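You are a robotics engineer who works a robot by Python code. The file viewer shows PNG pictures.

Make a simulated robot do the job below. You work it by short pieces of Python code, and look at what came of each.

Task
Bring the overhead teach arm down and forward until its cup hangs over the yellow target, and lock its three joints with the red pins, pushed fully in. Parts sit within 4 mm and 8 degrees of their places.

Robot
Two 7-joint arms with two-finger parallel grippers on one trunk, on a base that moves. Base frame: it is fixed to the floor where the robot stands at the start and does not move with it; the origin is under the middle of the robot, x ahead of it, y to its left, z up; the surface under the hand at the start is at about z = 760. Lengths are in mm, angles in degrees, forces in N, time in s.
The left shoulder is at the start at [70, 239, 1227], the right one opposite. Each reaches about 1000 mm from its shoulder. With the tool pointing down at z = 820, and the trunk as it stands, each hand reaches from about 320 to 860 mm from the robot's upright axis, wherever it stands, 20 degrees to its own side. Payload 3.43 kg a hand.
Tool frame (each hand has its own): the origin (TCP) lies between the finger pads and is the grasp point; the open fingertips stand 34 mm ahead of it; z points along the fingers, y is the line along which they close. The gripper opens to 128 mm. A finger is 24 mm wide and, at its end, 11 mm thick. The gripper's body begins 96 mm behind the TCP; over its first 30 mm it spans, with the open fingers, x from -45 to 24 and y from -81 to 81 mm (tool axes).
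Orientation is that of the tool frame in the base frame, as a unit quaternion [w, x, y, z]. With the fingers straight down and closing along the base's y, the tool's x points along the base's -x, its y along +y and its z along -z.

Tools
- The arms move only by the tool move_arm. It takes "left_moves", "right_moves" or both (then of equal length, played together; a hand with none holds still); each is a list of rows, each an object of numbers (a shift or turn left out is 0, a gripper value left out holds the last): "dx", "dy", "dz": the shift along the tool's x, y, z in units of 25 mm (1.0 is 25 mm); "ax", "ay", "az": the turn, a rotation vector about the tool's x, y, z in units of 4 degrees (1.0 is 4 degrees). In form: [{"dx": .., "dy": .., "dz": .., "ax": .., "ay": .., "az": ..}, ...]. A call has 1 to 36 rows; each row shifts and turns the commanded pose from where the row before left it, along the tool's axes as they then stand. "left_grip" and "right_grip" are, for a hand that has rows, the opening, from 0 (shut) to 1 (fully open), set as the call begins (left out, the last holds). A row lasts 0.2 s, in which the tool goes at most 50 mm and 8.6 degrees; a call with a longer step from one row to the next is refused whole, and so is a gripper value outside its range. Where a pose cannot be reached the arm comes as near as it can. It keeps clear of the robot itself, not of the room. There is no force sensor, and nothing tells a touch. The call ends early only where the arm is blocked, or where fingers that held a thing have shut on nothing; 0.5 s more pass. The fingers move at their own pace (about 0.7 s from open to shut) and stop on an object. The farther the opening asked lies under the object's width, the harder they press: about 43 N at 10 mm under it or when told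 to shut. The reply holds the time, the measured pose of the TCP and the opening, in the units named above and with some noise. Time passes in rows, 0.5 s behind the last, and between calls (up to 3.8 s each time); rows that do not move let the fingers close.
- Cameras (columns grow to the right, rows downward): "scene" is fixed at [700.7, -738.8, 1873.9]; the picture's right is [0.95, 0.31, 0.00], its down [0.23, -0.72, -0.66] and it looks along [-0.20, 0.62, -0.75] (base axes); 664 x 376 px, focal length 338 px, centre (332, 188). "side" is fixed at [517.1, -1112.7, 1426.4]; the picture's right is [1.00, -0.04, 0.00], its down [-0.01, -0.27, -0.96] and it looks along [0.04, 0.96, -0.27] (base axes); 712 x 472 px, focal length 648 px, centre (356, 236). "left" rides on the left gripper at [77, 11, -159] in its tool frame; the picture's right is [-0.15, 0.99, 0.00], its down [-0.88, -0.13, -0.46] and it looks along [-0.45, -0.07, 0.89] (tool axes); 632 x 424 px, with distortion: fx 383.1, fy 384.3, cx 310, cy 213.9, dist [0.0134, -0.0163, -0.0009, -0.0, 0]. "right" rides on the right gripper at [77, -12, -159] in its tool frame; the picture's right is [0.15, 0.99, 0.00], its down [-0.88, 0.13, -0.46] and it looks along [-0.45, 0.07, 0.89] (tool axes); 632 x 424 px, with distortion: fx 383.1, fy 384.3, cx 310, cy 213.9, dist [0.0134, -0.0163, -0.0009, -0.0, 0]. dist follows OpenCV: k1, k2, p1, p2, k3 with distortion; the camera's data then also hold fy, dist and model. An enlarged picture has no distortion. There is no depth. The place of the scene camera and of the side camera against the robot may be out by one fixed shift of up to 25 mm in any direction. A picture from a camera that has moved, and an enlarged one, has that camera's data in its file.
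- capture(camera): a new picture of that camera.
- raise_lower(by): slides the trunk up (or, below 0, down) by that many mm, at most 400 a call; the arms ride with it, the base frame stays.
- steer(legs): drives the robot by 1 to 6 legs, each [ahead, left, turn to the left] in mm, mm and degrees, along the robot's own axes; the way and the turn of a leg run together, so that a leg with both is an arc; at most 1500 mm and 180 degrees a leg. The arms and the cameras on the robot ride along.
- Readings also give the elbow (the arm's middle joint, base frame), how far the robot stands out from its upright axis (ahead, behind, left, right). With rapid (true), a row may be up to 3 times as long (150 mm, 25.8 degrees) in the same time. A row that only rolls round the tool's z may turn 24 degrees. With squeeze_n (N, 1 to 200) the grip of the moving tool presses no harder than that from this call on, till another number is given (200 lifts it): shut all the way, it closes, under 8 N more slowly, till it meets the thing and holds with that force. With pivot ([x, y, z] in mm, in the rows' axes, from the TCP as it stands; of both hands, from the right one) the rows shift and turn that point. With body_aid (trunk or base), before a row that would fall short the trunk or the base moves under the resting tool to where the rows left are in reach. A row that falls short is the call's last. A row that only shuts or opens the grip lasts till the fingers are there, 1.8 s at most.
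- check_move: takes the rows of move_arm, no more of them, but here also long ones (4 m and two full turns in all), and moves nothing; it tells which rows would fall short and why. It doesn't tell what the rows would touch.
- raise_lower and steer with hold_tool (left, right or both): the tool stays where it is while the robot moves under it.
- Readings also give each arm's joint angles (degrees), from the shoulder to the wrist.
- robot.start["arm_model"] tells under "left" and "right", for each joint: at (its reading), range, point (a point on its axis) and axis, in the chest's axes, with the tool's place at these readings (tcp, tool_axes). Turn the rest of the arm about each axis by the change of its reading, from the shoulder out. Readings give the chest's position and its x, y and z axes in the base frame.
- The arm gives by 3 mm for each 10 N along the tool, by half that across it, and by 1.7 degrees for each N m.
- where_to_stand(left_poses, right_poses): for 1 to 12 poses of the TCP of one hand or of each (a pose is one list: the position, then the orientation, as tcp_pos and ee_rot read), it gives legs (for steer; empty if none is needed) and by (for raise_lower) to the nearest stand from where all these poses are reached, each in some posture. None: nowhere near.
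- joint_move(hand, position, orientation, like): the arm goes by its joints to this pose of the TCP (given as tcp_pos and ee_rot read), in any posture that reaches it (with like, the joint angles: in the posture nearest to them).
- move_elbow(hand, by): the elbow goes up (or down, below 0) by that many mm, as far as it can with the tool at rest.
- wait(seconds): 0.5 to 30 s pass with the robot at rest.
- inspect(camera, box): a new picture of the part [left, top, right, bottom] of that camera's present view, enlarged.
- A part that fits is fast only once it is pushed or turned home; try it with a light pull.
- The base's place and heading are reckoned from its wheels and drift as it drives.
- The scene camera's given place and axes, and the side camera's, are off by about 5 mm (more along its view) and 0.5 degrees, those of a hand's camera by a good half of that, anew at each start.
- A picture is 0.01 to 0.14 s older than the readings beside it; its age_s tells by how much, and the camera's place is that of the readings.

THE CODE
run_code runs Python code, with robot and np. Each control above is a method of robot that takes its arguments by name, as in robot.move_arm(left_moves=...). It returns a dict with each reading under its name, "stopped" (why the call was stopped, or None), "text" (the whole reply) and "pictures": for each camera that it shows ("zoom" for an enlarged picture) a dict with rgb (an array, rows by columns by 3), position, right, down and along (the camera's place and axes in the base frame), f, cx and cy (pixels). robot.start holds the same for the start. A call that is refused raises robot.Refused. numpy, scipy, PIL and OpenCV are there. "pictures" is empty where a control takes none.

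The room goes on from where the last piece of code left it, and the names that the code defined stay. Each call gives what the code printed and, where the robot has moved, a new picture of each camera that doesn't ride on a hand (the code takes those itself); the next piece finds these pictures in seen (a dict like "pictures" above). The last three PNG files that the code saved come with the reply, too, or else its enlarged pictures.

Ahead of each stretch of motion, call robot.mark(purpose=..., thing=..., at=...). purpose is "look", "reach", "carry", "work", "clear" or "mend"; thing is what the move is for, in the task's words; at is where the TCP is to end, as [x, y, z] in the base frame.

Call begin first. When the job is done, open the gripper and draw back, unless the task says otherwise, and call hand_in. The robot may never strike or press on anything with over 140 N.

Request:
begin()

```text
The code runs in /workdir/runs/start0.
time_s: 0.0
left_tcp_pos: [321.0, 168.7, 1319.8]
left_ee_rot: [0.001, 0.0, 1.0, -0.001]
left_finger_gap: 128.1
left_joint angles: [129.9, 40.1, -72.8, 125.3, 141.0, -102.9, 96.3]
left_elbow: [328.9, 489.8, 1453.2]
right_tcp_pos: [410.8, -164.4, 1355.5]
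right_ee_rot: [-0.001, 0.001, 1.0, 0.0]
right_finger_gap: 127.9
right_joint angles: [121.6, 34.9, -67.9, 109.2, -48.5, 115.1, -90.7]
right_elbow: [376.3, -462.4, 1429.3]
trunk travel left (down, up): [-707.0, 233.0]
robot x, y, heading: [2.3, 4.2, 0.2]
stands out: [478.0, 299.0, 569.0, 539.0]
chest position: [3.7, 0.6, 1226.6]
chest axes: [[1.0, 0.0, -0.0033], [0.0, 1.0, -0.0001], [0.0033, 0.0001, 1.0]]
at 0 s; pictures: scene, side
```

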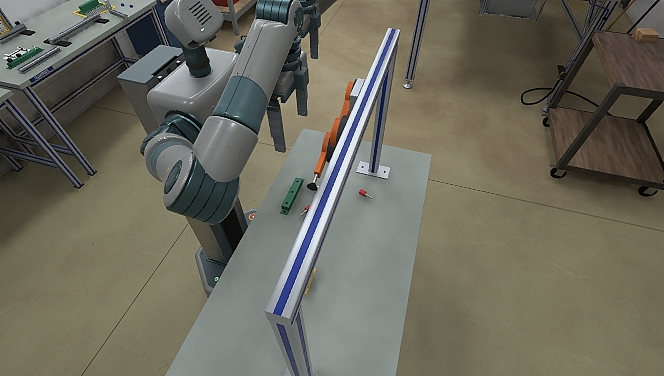

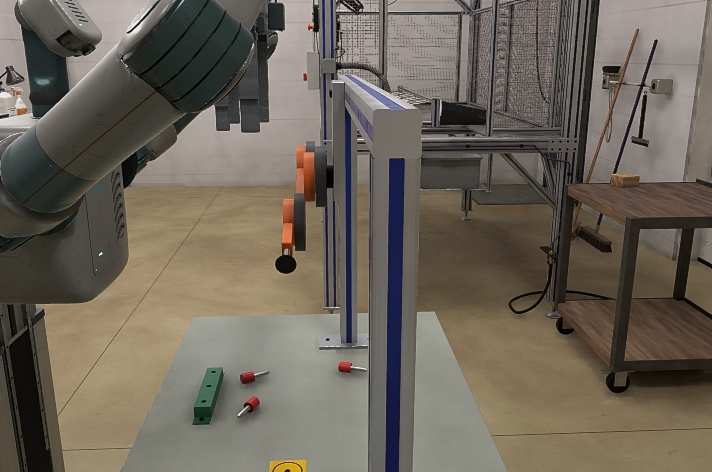

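```python
from PIL import Image
import json
print(robot.start.keys())
print(robot.start['text'])
print(robot.start['arm_model'])
def save(p,name,s=1):
    im=Image.fromarray(np.asarray(p['rgb']).astype(np.uint8))
    if s!=1: im=im.resize((int(im.width*s),int(im.height*s)),Image.LANCZOS)
    im.save(name)
P={}
for c in ['left','right']:
    r=robot.capture(camera=c); p=r['pictures'][c]; P[c+'0']=p
    save(p,c+'0.png',2)
    print({k:v for k,v in p.items() if k!='rgb'})
r=robot.inspect(camera='side',box=[230,110,410,290]); P['sz0']=r['pictures']['zoom']; save(P['sz0'],'sz0.png')
print({k:v for k,v in P['sz0'].items() if k!='rgb'}, P['sz0']['rgb'].shape)
```

```text
dict_keys(['stopped', 'text', 'time_s', 'left_tcp_pos', 'left_ee_rot', 'left_finger_gap', 'left_joint angles', 'left_elbow', 'right_tcp_pos', 'right_ee_rot', 'right_finger_gap', 'right_joint angles', 'right_elbow', 'trunk travel left (down, up)', 'robot x, y, heading', 'stands out', 'chest position', 'chest axes', 'pictures', 'arm_model'])
time_s: 0.0
left_tcp_pos: [321.0, 168.7, 1319.8]
left_ee_rot: [0.001, 0.0, 1.0, -0.001]
left_finger_gap: 128.1
left_joint angles: [129.9, 40.1, -72.8, 125.3, 141.0, -102.9, 96.3]
left_elbow: [328.9, 489.8, 1453.2]
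right_tcp_pos: [410.8, -164.4, 1355.5]
right_ee_rot: [-0.001, 0.001, 1.0, 0.0]
right_finger_gap: 127.9
right_joint angles: [121.6, 34.9, -67.9, 109.2, -48.5, 115.1, -90.7]
right_elbow: [376.3, -462.4, 1429.3]
trunk travel left (down, up): [-707.0, 233.0]
robot x, y, heading: [2.3, 4.2, 0.2]
stands out: [478.0, 299.0, 569.0, 539.0]
chest position: [3.7, 0.6, 1226.6]
chest axes: [[1.0, 0.0, -0.0033], [0.0, 1.0, -0.0001], [0.0033, 0.0001, 1.0]]
{'left': {'at': [129.9, 40.14, -72.78, 125.26, 141.05, -102.93, 96.32], 'range': [[-66.0, 170.0], [-23.0, 147.0], [-147.0, 147.0], [2.0, 144.0], [-164.0, 164.0], [-115.0, 115.0], [-172.0, 172.0]], 'point': [[66.0, 163.2, 0.6], [66.0, 239.3, 0.6], [141.1, 322.2, 63.9], [325.7, 491.6, 231.9], [334.9, 390.7, 280.9], [310.0, 169.1, 332.3], [310.3, 169.0, 277.3]], 'axis': [[0.0, -1.0, -0.0001], [-0.644, -0.0001, 0.765], [-0.5849, -0.6446, -0.4924], [0.7611, -0.2263, -0.6079], [0.1087, 0.9684, -0.2244], [-0.9939, 0.1102, -0.0061], [-0.006, 0.0014, 1.0]], 'slides': [False, False, False, False, False, False, False], 'tcp': [311.4, 168.7, 96.3], 'tool_axes': [[-1.0, 0.0001, -0.006], [0.0001, 1.0, -0.0014], [0.006, -0.0014, -1.0]]}, 'right': {'at': [121.56, 34.92, -67.89, 109.19, -48.49, 115.06, -90.75], 'range': [[-66.0, 170.0], [-23.0, 147.0], [-147.0, 147.0], [2.0, 144.0], [-164.0, 164.0], [-115.0, 115.0], [-172.0, 172.0]], 'point': [[66.0, -163.4, 0.6], [66.0, -239.6, 0.6], [155.6, -313.1, 56.0], [372.9, -460.0, 204.9], [398.2, -372.0, 270.3], [400.5, -164.7, 367.4], [400.8, -164.7, 312.4]], 'axis': [[0.0, -1.0, -0.0001], [0.5261, 0.0001, -0.8504], [0.6973, -0.5725, 0.4313], [-0.6707, -0.3086, 0.6745], [0.0098, 0.9055, 0.4241], [-0.9999, 0.0134, -0.0054], [0.0054, 0.0006, -1.0]], 'slides': [False, False, False, False, False, False, False],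 'tcp': [401.7, -164.6, 131.4], 'tool_axes': [[-1.0, 0.0004, -0.0054], [0.0004, 1.0, 0.0006], [0.0054, 0.0006, -1.0]]}}
{'position': array([ 242.6,  180.6, 1479. ]), 'right': array([ 0.1465,  0.9892, -0.0035]), 'down': array([ 0.8806, -0.1288,  0.456 ]), 'along': array([ 0.4506, -0.0699, -0.89  ]), 'f': 383.1, 'cx': 310.0, 'cy': 213.9, 'fy': 384.3, 'dist': array([ 0.0134, -0.0163, -0.0009, -0.    ,  0.    ]), 'model': 'radial', 'age_s': 0.034}
{'position': array([ 332.9, -175.9, 1513.4]), 'right': array([-1.443e-01,  9.896e-01,  7.000e-04]), 'down': array([0.8805, 0.128 , 0.4564]), 'along': array([ 0.4515,  0.0665, -0.8898]), 'f': 383.1, 'cx': 310.0, 'cy': 213.9, 'fy': 384.3, 'dist': array([ 0.0134, -0.0163, -0.0009, -0.    ,  0.    ]), 'model': 'radial', 'age_s': 0.038}
{'position': array([  517.1, -1112.7,  1426.4]), 'right': array([ 0.9992, -0.0388,  0.    ]), 'down': array([-0.0106, -0.2721, -0.9622]), 'along': array([ 0.0373,  0.9615, -0.2723]), 'f': 1700.3, 'cx': 450.4, 'cy': 330.4, 'age_s': 0.034} (472, 712, 3)
at 0 s; pictures: left0.png, right0.png, sz0.png
```

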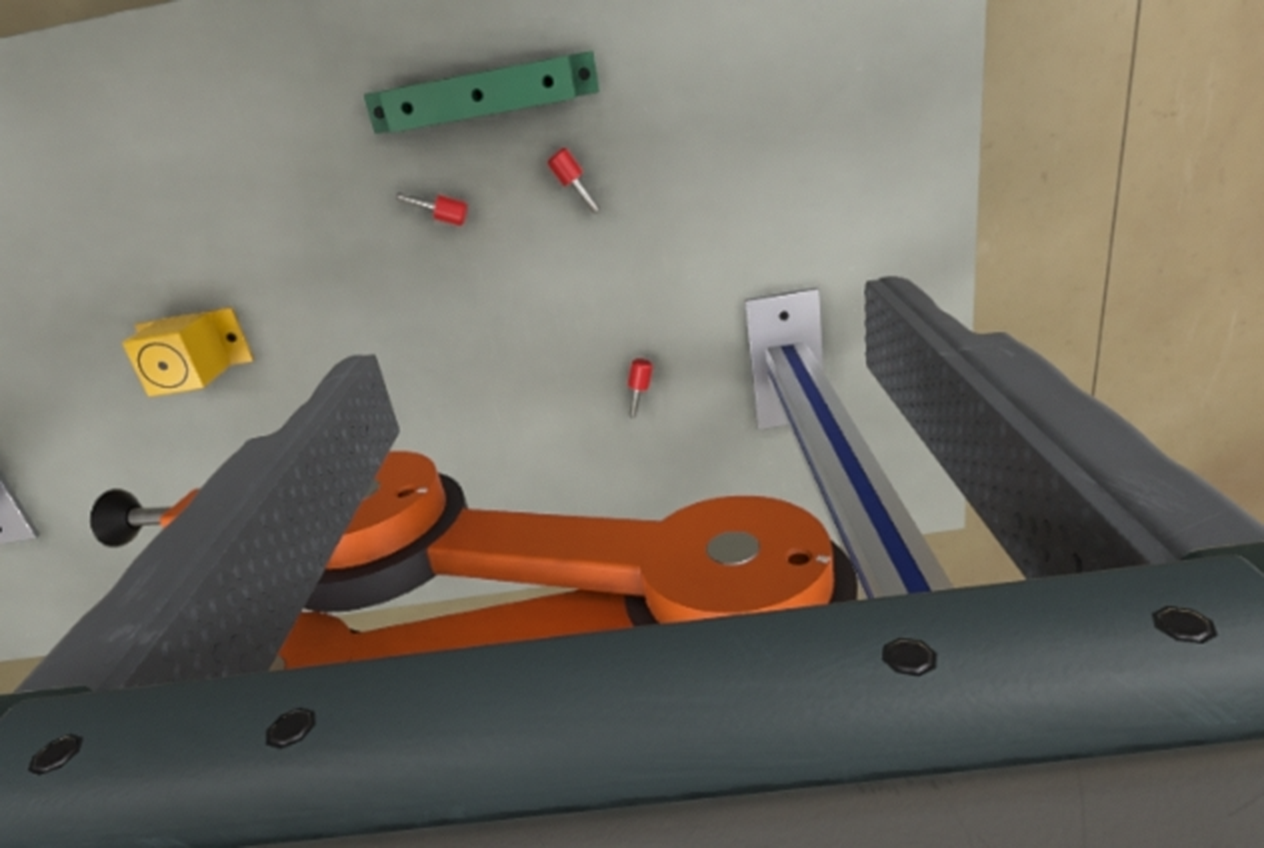

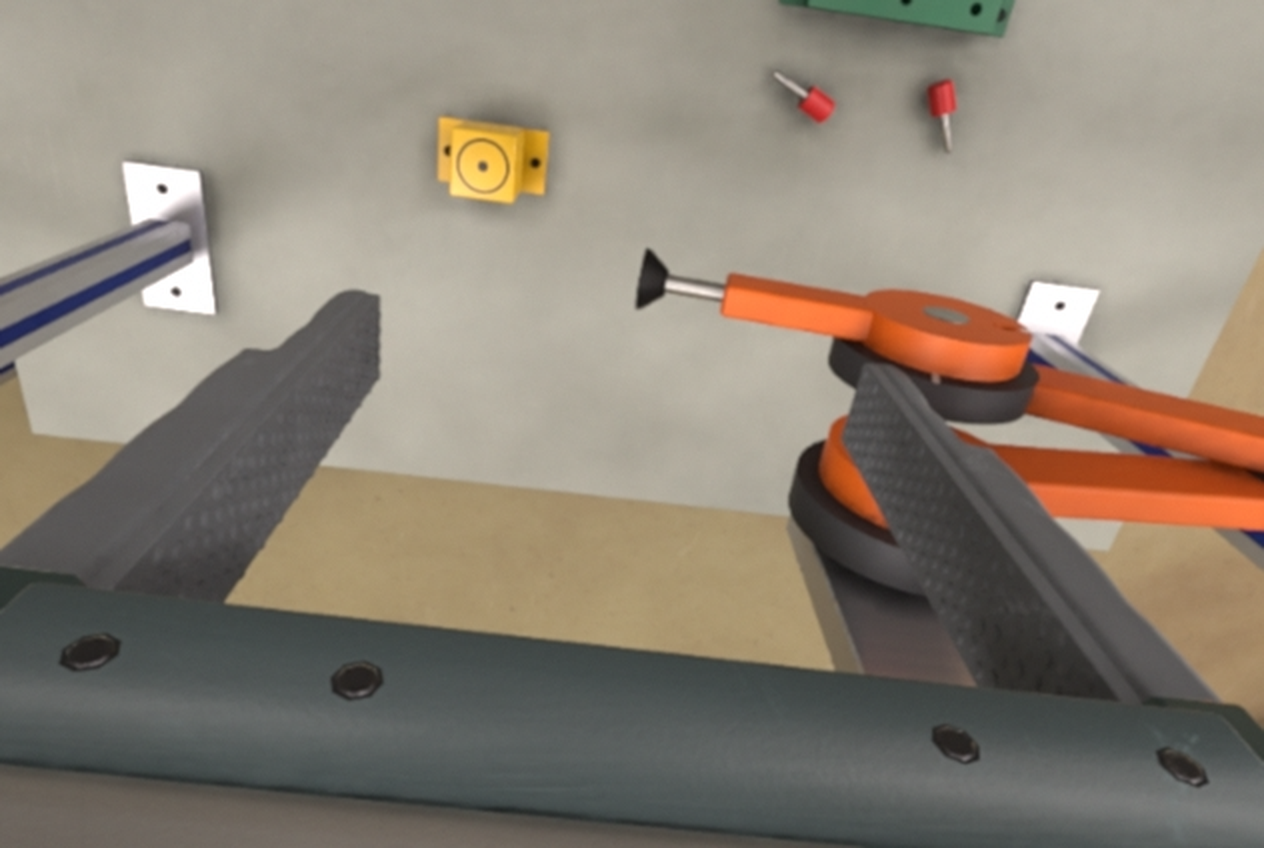

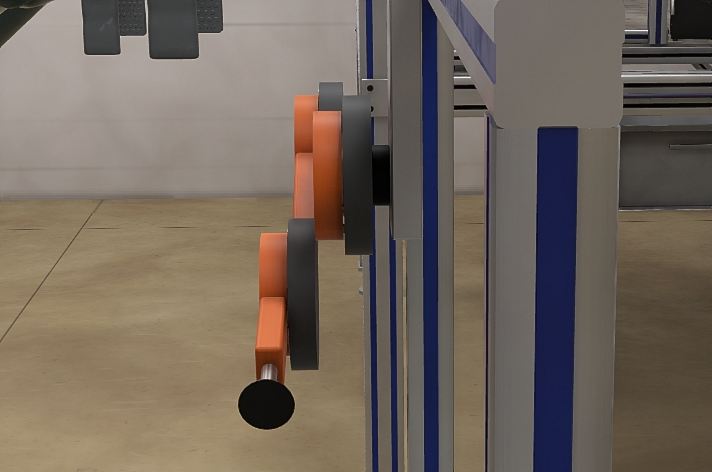

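```python
def zoom(cam,box,name,s=1):
    r=robot.inspect(camera=cam,box=box); p=r['pictures']['zoom']; P[name]=p; save(p,name+'.png',s); return p
zoom('left',[130,200,450,345],'lz0',2)
zoom('right',[390,120,632,330],'rz0',2)
zoom('scene',[270,60,410,220],'cz0',2)
for n in ['lz0','rz0','cz0']: print({k:v for k,v in P[n].items() if k!='rgb'}, P[n]['rgb'].shape)
```

```text
{'position': array([ 242.6,  180.6, 1479. ]), 'right': array([ 0.1465,  0.9892, -0.0035]), 'down': array([ 0.8806, -0.1288,  0.456 ]), 'along': array([ 0.4506, -0.0699, -0.89  ]), 'f': 757.8, 'cx': 355.3, 'cy': 95.0, 'age_s': 0.034} (421, 632, 3)
{'position': array([ 332.9, -175.9, 1513.4]), 'right': array([-1.443e-01,  9.896e-01,  7.000e-04]), 'down': array([0.8805, 0.128 , 0.4564]), 'along': array([ 0.4515,  0.0665, -0.8898]), 'f': 770.5, 'cx': -24.0, 'cy': 187.9, 'age_s': 0.038} (421, 632, 3)
{'position': array([ 700.7, -738.8, 1873.9]), 'right': array([0.9513, 0.3081, 0.    ]), 'down': array([ 0.2325, -0.7177, -0.6564]), 'along': array([-0.2023,  0.6244, -0.7544]), 'f': 793.3, 'cx': 313.2, 'cy': 300.8, 'age_s': 0.045} (376, 664, 3)
at 0 s; pictures: lz0.png, rz0.png, cz0.png
```

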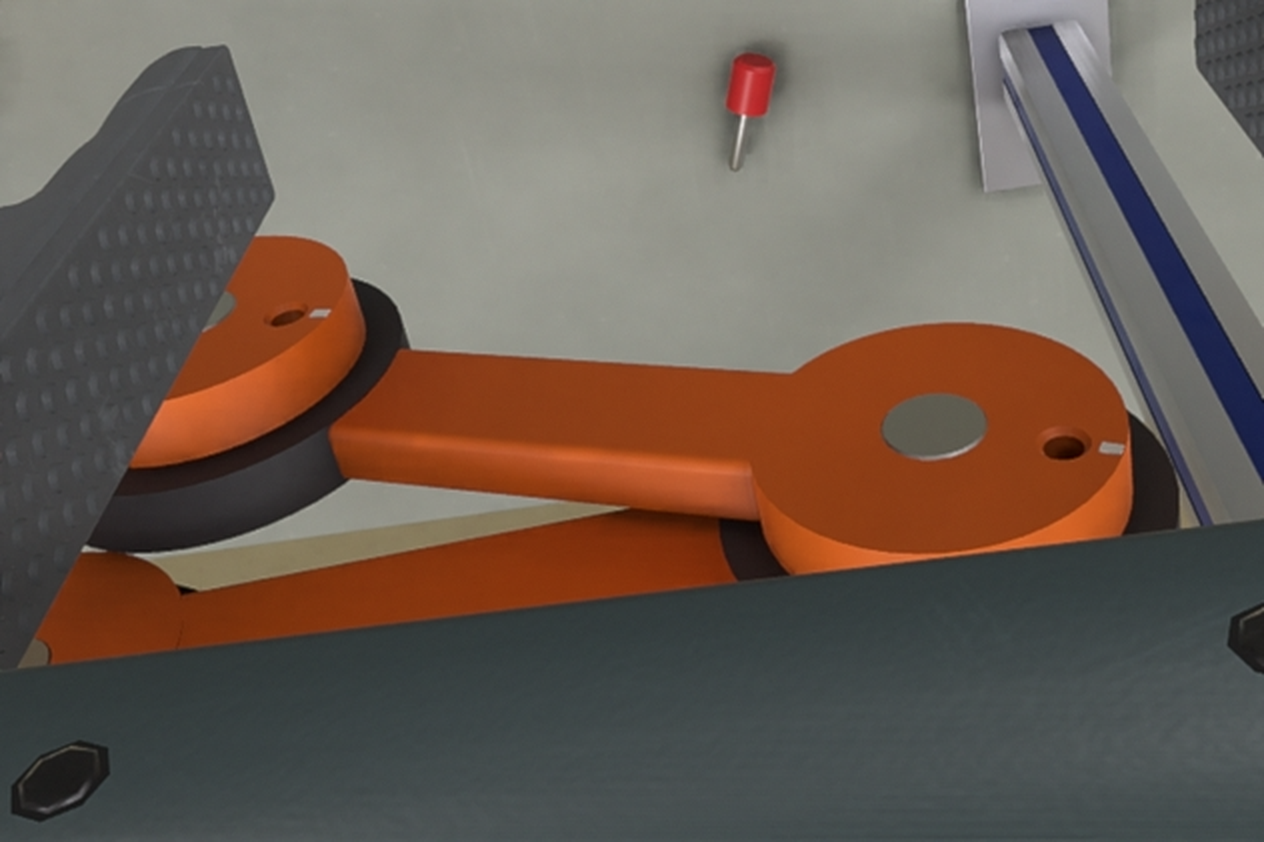

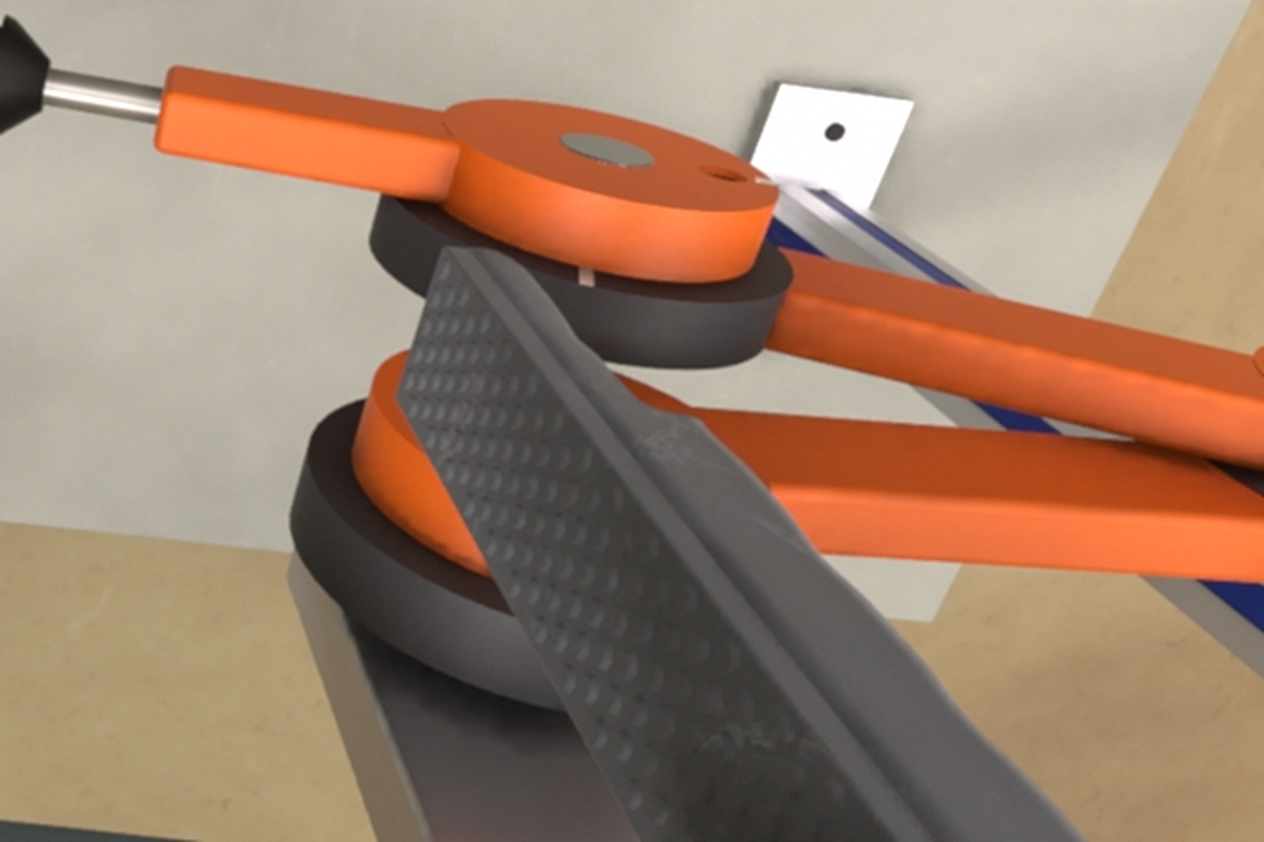

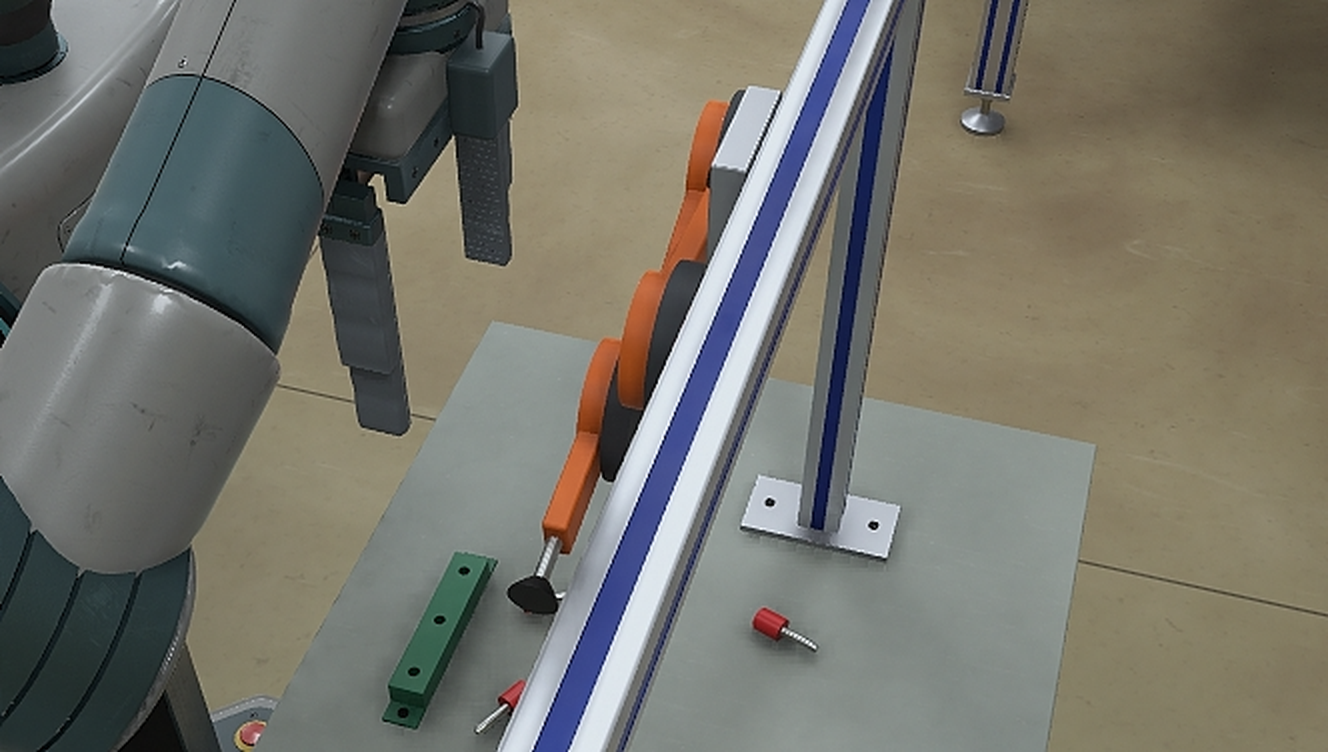

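```python
import cv2
from scipy.spatial.transform import Rotation as Rot
from scipy.optimize import least_squares
np.set_printoptions(precision=2,suppress=True,linewidth=160)
def camR(p):
    R=np.array([p['right'],p['down'],p['along']],float).T
    u,s,vt=np.linalg.svd(R); return u@vt
def ray(p,u,v,s=1):
    if isinstance(p,str): p=P[p]
    u=u/s; v=v/s
    fy=p.get('fy',p['f'])
    if 'dist' in p:
        K=np.array([[p['f'],0,p['cx']],[0,fy,p['cy']],[0,0,1]])
        x,y=cv2.undistortPoints(np.array([[[u,v]]],float),K,np.array(p['dist'],float))[0,0]
    else: x=(u-p['cx'])/p['f']; y=(v-p['cy'])/fy
    d=camR(p)@np.array([x,y,1]); return np.array(p['position'],float),d/np.linalg.norm(d)
def proj(p,X,s=1):
    if isinstance(p,str): p=P[p]
    X=np.atleast_2d(np.array(X,float)); c=(X-p['position'])@camR(p)
    fy=p.get('fy',p['f'])
    K=np.array([[p['f'],0,p['cx']],[0,fy,p['cy']],[0,0,1]])
    uv=cv2.projectPoints(c,np.zeros(3),np.zeros(3),K,np.array(p.get('dist',np.zeros(5)),float))[0][:,0]
    return (uv*s).squeeze()
def tri(*rays):
    A=np.zeros((3,3));b=np.zeros(3)
    for o,d in rays:
        M=np.eye(3)-np.outer(d,d);A+=M;b+=M@o
    X=np.linalg.solve(A,b)
    return X,np.array([np.linalg.norm(np.cross(X-o,d)) for o,d in rays])
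def hit(r,ax,val):
    o,d=r; return o+d*(val-o[ax])/d[ax]
print('target',tri(ray('left0',163,366,2),ray('right0',482,166,2)))
print('bolt',tri(ray('left0',783,315,2),ray('right0',1060,305,2)))
print('bolt',tri(ray('left0',783,315,2),ray('rz0',835,131,2),ray('cz0',769,502,2)))
print('rack',tri(ray('left0',547,81,2),ray('right0',976,9,2)))
print('h3',tri(ray('lz0',287,315,2),ray('rz0',722,173,2)))
print('m3',tri(ray('lz0',319,313,2),ray('rz0',765,181,2)))
print('pinA',tri(ray('left0',450,211,2),ray('right0',817,104,2)),tri(ray('left0',398,196,2),ray('right0',775,74,2)))
print('pinB',tri(ray('left0',565,166,2),ray('right0',942,97,2)),tri(ray('left0',598,210,2),ray('right0',949,151,2)))
print('pinC',hit(ray('left0',640,375,2),2,770),hit(ray('left0',632,417,2),2,763))
zoom('left',[180,60,320,125],'lz1',2)
zoom('side',[180,350,380,472],'sz1',2)
zoom('right',[200,40,400,170],'rz1',2)
```

```text
target (array([ 450.25, -277.97,  824.79]), array([0.16, 0.16]))
bolt (array([508.74, 300.32, 763.76]), array([2.61, 2.61]))
bolt (array([500.62, 292.61, 800.83]), array([ 7.8 , 12.5 , 13.18]))
rack (array([270.92, 114.25, 786.99]), array([2.68, 2.68]))
h3 (array([ 435.99,   38.17, 1139.15]), array([0.79, 0.79]))
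m3 (array([ 435.3 ,   47.9 , 1142.14]), array([1.14, 1.14]))
pinA (array([362.13,   5.86, 774.03]), array([1.53, 1.53])) (array([343.32, -36.89, 773.67]), array([2.16, 2.16]))
pinB (array([340.25, 115.29, 770.21]), array([2.13, 2.13])) (array([382.9 , 137.99, 767.14]), array([2.48, 2.48]))
pinC [545.75 153.49 770.  ] [594.46 138.59 763.  ]
at 0 s; pictures: lz1.png, sz1.png, rz1.png
```

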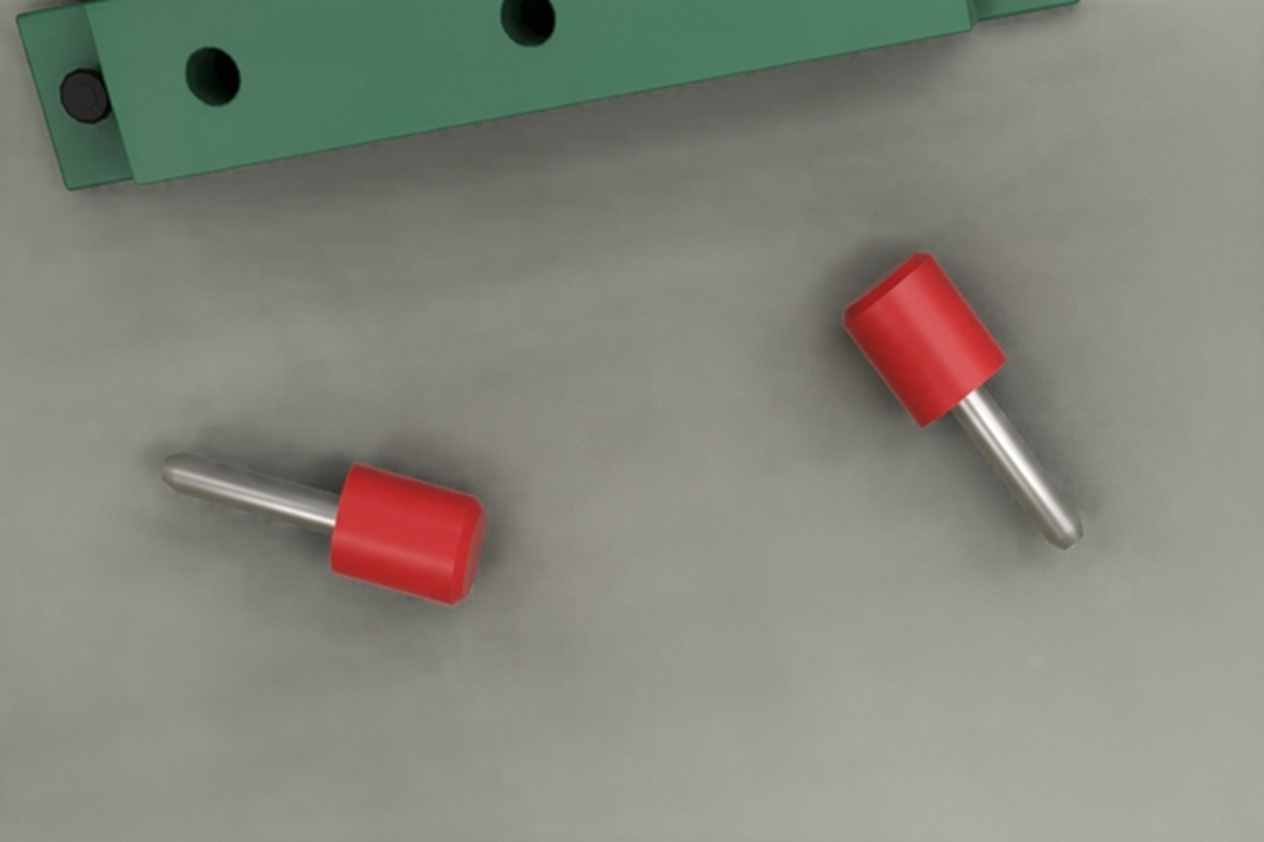

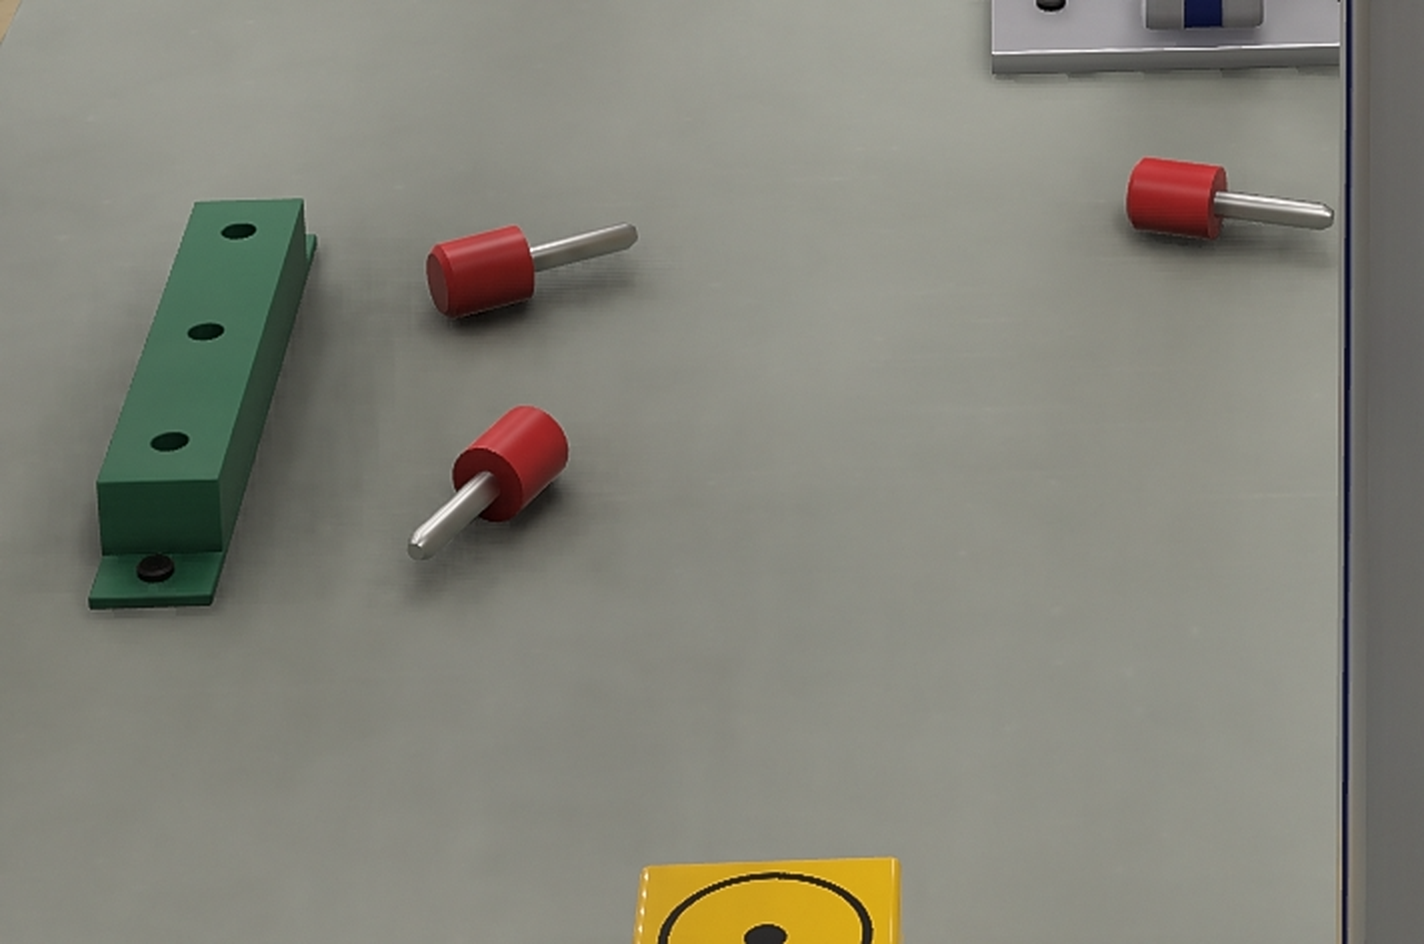

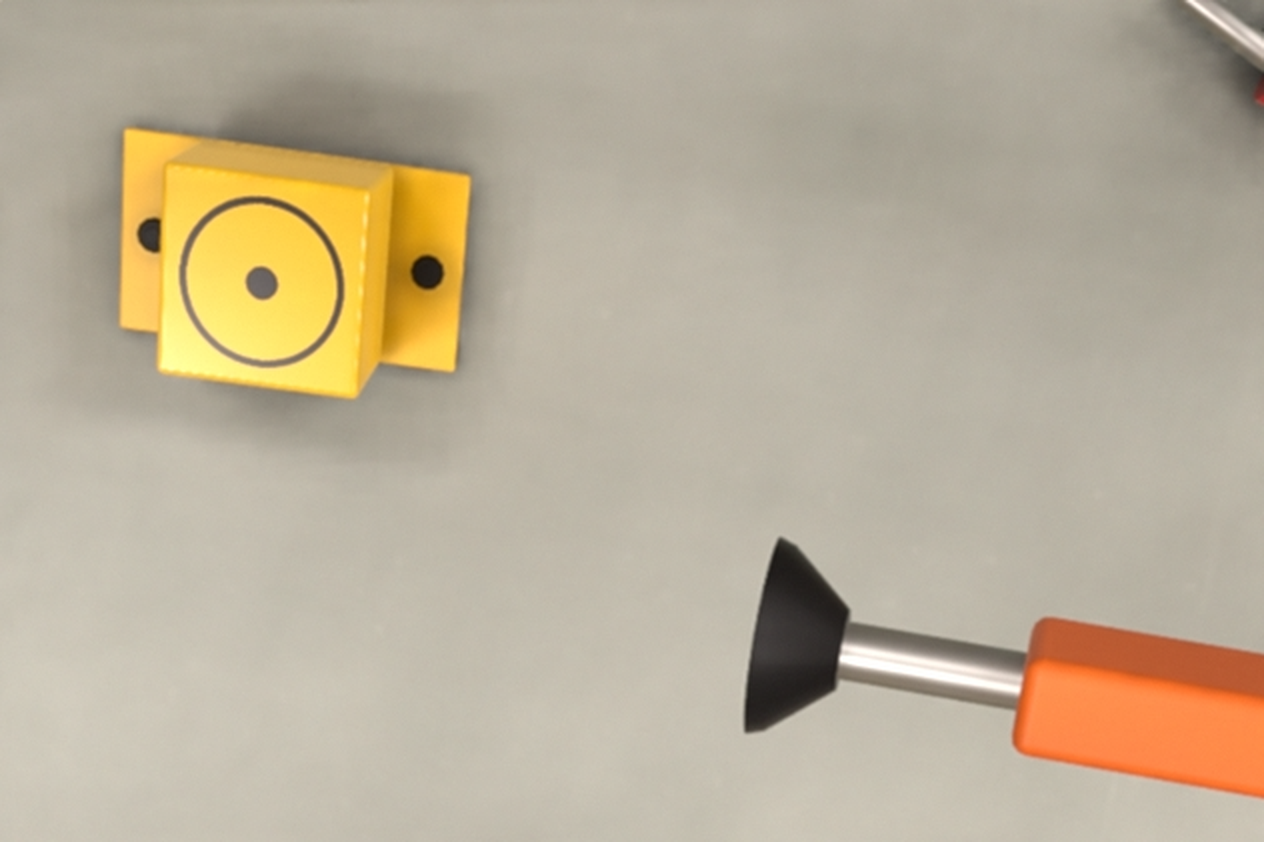

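```python
print('J3',hit(ray('rz0',606,150,2),0,435))
print('J2',hit(ray('lz0',934,425,2),0,456),hit(ray('lz0',1063,443,2),0,457))
print('J1',hit(ray('lz0',10,660,2),0,478))
zoom('left',[120,290,200,345],'lz2',2)
zoom('side',[270,135,345,280],'sz2',2)
zoom('left',[360,130,480,310],'lz3',2)
```

```text
J3 [ 435.      6.86 1139.68]
J2 [ 456.    200.21 1191.62] [ 457.    227.65 1202.49]
J1 [ 478.    -22.91 1210.95]
at 0 s; pictures: lz2.png, sz2.png, lz3.png
```

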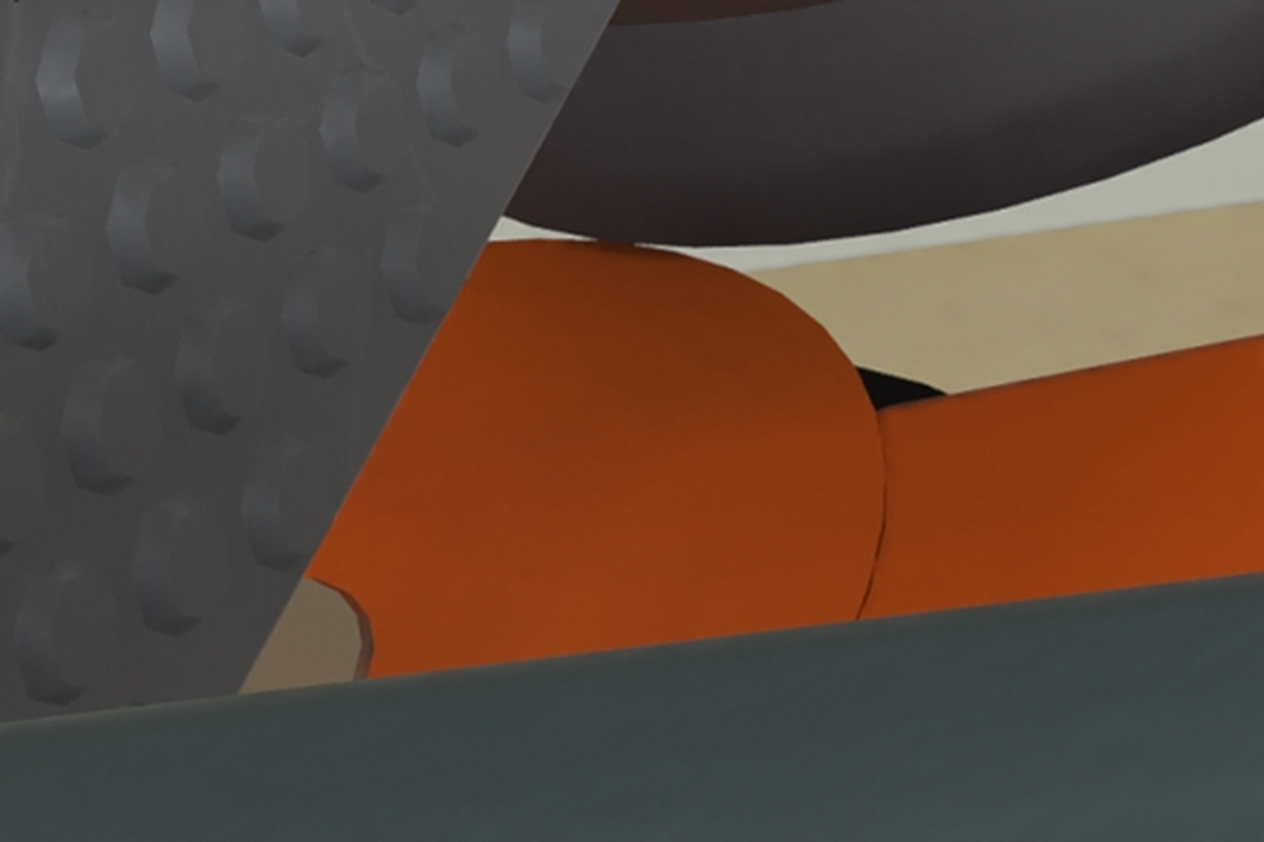

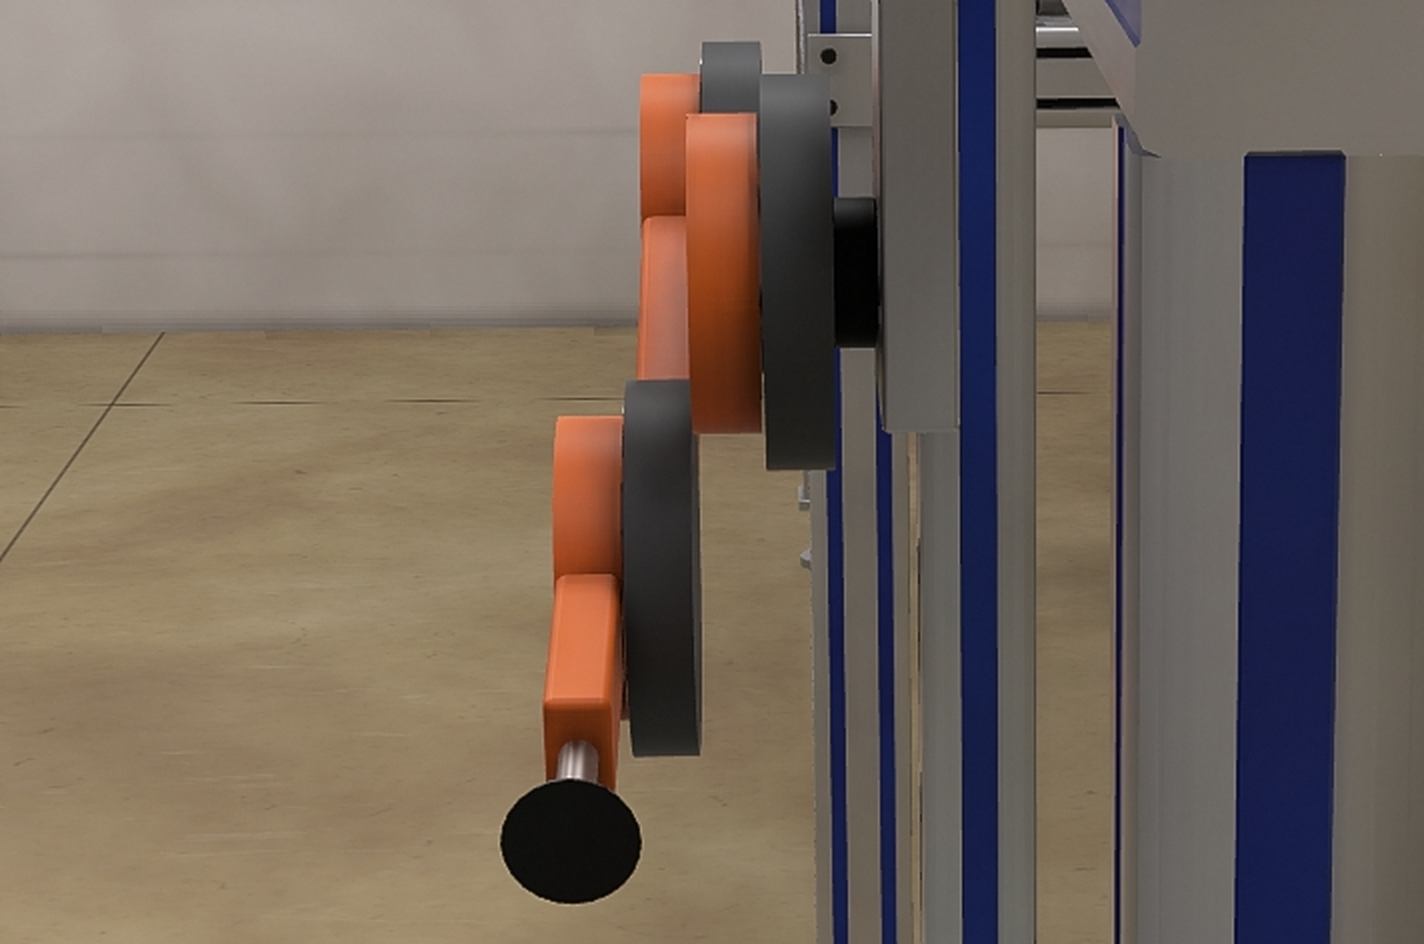

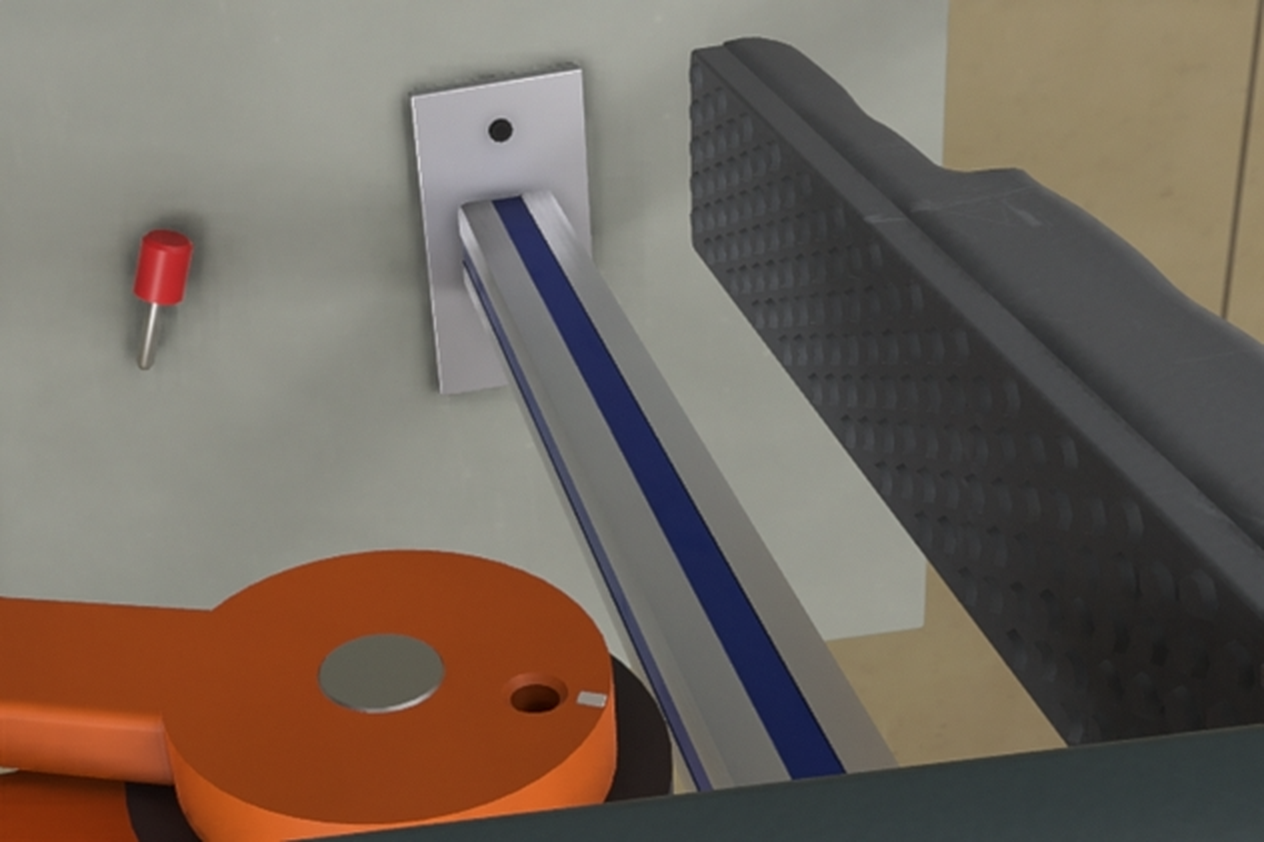

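```python
def q2R(q): return Rot.from_quat([q[1],q[2],q[3],q[0]]).as_matrix()
def R2q(R):
    q=Rot.from_matrix(R).as_quat(); return [float(q[3]),float(q[0]),float(q[1]),float(q[2])]
def Rax(ax,deg): 
    ax=np.array(ax,float); return Rot.from_rotvec(ax/np.linalg.norm(ax)*np.radians(deg)).as_matrix()
X_,Y_,Z_=np.eye(3)
Rdown=np.diag([-1.,1,-1])
def Rpin(head,tilt,roll=0): return Rax(Z_,head)@Rax(X_,roll)@Rax(Y_,-tilt)@Rdown
def Rlink(a,yaw=0,flip=1):
    x=flip*np.array([0,np.cos(np.radians(a)),np.sin(np.radians(a))]); z=X_; return Rax(Z_,yaw)@np.array([x,np.cross(z,x),z]).T
def pose(p,R): return [float(v) for v in p]+R2q(R)
AM=robot.start['arm_model']
def fk(h,q,chest):
    m=AM[h]; R=np.eye(3); t=np.zeros(3); pts=[]
    for i in range(7):
        p=np.array(m['point'][i]); pts.append(R@p+t+chest)
        Ri=Rax(m['axis'][i],q[i]-m['at'][i]); t=t+R@(p-Ri@p); R=R@Ri
    return R@np.array(m['tcp'])+t+chest, R@np.array(m['tool_axes']).T, np.array(pts)
def ik(h,p,R,chest,q0,w=0.02):
    rg=np.array(AM[h]['range'])
    def f(q):
        a,B,_=fk(h,q,chest); return np.r_[a-p,300*Rot.from_matrix(B@R.T).as_rotvec(),w*(q-q0)]
    s=least_squares(f,np.clip(q0,rg[:,0]+1,rg[:,1]-1),bounds=(rg[:,0],rg[:,1])); return s.x,np.linalg.norm(s.fun[:6])
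def pinpose(knob,head,tilt,roll=0):
    R=Rpin(head,tilt,roll); return np.array(knob)-R[:,2]*28,R
LP=[pinpose([340,115,772],28,35),pinpose([463,-16,1234],0,35),pinpose([545,153,772],-17,35),pinpose([441,-48,987],0,35),pinpose([362,6,772],-114,35),pinpose([420,-278,1030],0,35)]
RP=[([425,-73,1136],Rlink(-178)),([425,-278,920],Rlink(-90))]
r=robot.where_to_stand(left_poses=[pose(*a) for a in LP],right_poses=[pose(*a) for a in RP]); print(r['text'])
for bx,bz in [(0,0),(-150,0),(-220,0),(-220,-100)]:
    ch=np.array([9.5+bx,0.3,1224+bz]); print(bx,bz)
    for h,L in (('left',LP),('right',RP)):
        q=np.array(AM[h]['at'])
        for p,R in L:
            q,e=ik(h,np.array(p),R,ch,q); pts=fk(h,q,ch)[2]; print('  ',h,q.round(0),round(e,1),'elb',pts[3].round(0),'wr',pts[5].round(0))
```

```text
legs: [[-75.0, -75.0, 0.0]]
by: 0.0
0 0
   left [  70.    5. -130.  140.   41. -115.  172.] 9.2 elb [ 473.  253. 1062.] wr [215.  46. 989.]
   left [ 111.    9.  -68.  126.   91. -114.  114.] 0.0 elb [ 469.  278. 1393.] wr [ 312.  -16. 1450.]
   left [  69.   44. -110.  128.   20.  -68.   86.] 0.0 elb [ 379.  516. 1099.] wr [400. 197. 988.]
   left [  86.    1.  -92.  136.   60. -115.  128.] 0.0 elb [ 504.  214. 1198.] wr [ 290.  -48. 1203.]
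   left [  65.   37. -102.  123.   76.  -48.  -31.] 0.0 elb [ 400.  472. 1066.] wr [424. 144. 988.]
   left [  97.  -23.  -90.  103.   67. -103.  123.] 26.0 elb [ 454.   42. 1272.] wr [ 284. -249. 1251.]
   right [ 129.  -23. -130.  144. -120.  115.  -90.] 87.0 elb [ 385.  -49. 1454.] wr [ 247.    9. 1150.]
   right [  98.   19. -147.  144. -164.  115.  -29.] 186.7 elb [ 487. -360. 1253.] wr [ 313. -163. 1039.]
-150 0
   left [  75.   17. -118.  126.   38. -102.  145.] 0.0 elb [ 324.  340. 1101.] wr [206.  44. 988.]
   left [ 110.   14.  -78.  107.   79. -102.   90.] 0.0 elb [ 320.  314. 1378.] wr [ 312.  -16. 1450.]
   left [  71.   39. -102.  103.   35.  -54.   69.] 0.0 elb [ 260.  482. 1107.] wr [400. 197. 988.]
   left [ 88.  10. -92. 117.  54. -98. 104.] 0.0 elb [ 353.  284. 1212.] wr [ 290.  -48. 1203.]
   left [ 55.  31. -75.  97.  89. -68. -57.] 0.0 elb [ 245.  430. 1009.] wr [424. 144. 988.]
   left [  76.  -23.  -74.   82.   37. -112.   88.] 0.0 elb [ 299.   43. 1145.] wr [ 269. -278. 1246.]
   right [ 123.   -4. -145.  142. -157.  114. -108.] 0.0 elb [ 298. -192. 1433.] wr [ 189.  -73. 1136.]
   right [  98.   16. -147.  132. -164.  115.  -28.] 140.8 elb [ 342. -339. 1256.] wr [ 224. -141. 1008.]
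-220 0
   left [  78.   19. -117.  116.   40.  -94.  137.] 0.0 elb [ 258.  350. 1122.] wr [206.  44. 988.]
   left [110.  14. -82.  95.  76. -95.  80.] 0.0 elb [ 251.  309. 1378.] wr [ 312.  -16. 1450.]
   left [  73.   34. -101.   89.   44.  -47.   60.] 0.0 elb [ 213.  450. 1112.] wr [400. 197. 988.]
   left [ 90.  11. -94. 105.  54. -89.  96.] 0.0 elb [ 282.  289. 1225.] wr [ 290.  -48. 1203.]
   left [ 56.  25. -71.  82.  92. -73. -67.] 0.0 elb [ 196.  393. 1013.] wr [424. 144. 988.]
   left [  77.  -23.  -70.   71.   34. -104.   78.] 0.0 elb [ 231.   44. 1150.] wr [ 269. -278. 1246.]
   right [ 122.    2. -145.  131. -164.  103. -116.] 0.0 elb [ 234. -238. 1428.] wr [ 189.  -73. 1136.]
   right [  98.   15. -147.  122. -164.  109.  -30.] 138.7 elb [ 273. -335. 1260.] wr [ 209. -136.  994.]
-220 -100
   left [  87.   20. -111.  124.   51.  -99.  136.] 0.0 elb [ 267.  360. 1093.] wr [206.  44. 988.]
   left [ 118.   11.  -78.   84.   82. -100.   71.] 0.0 elb [ 230.  289. 1329.] wr [ 312.  -16. 1450.]
   left [ 79.  37. -95.  96.  52. -56.  55.] 0.0 elb [ 212.  470. 1056.] wr [400. 197. 988.]
   left [ 99.  11. -89. 104.  65. -92.  92.] 0.0 elb [ 277.  290. 1194.] wr [ 290.  -48. 1203.]
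   left [ 63.  27. -68.  90.  95. -79. -58.] 0.0 elb [213. 407. 956.] wr [424. 144. 988.]
   left [  92.  -23.  -71.   68.   48. -105.   80.] 0.0 elb [ 237.   44. 1147.] wr [ 269. -278. 1246.]
   right [ 129.   13. -132.  133. -159.   97. -131.] 0.0 elb [ 198. -314. 1373.] wr [ 189.  -73. 1136.]
   right [ 112.   20. -147.  132. -164.  105.  -34.] 116.0 elb [ 245. -368. 1251.] wr [ 201. -160.  988.]
at 0 s; pictures: scene, side
```

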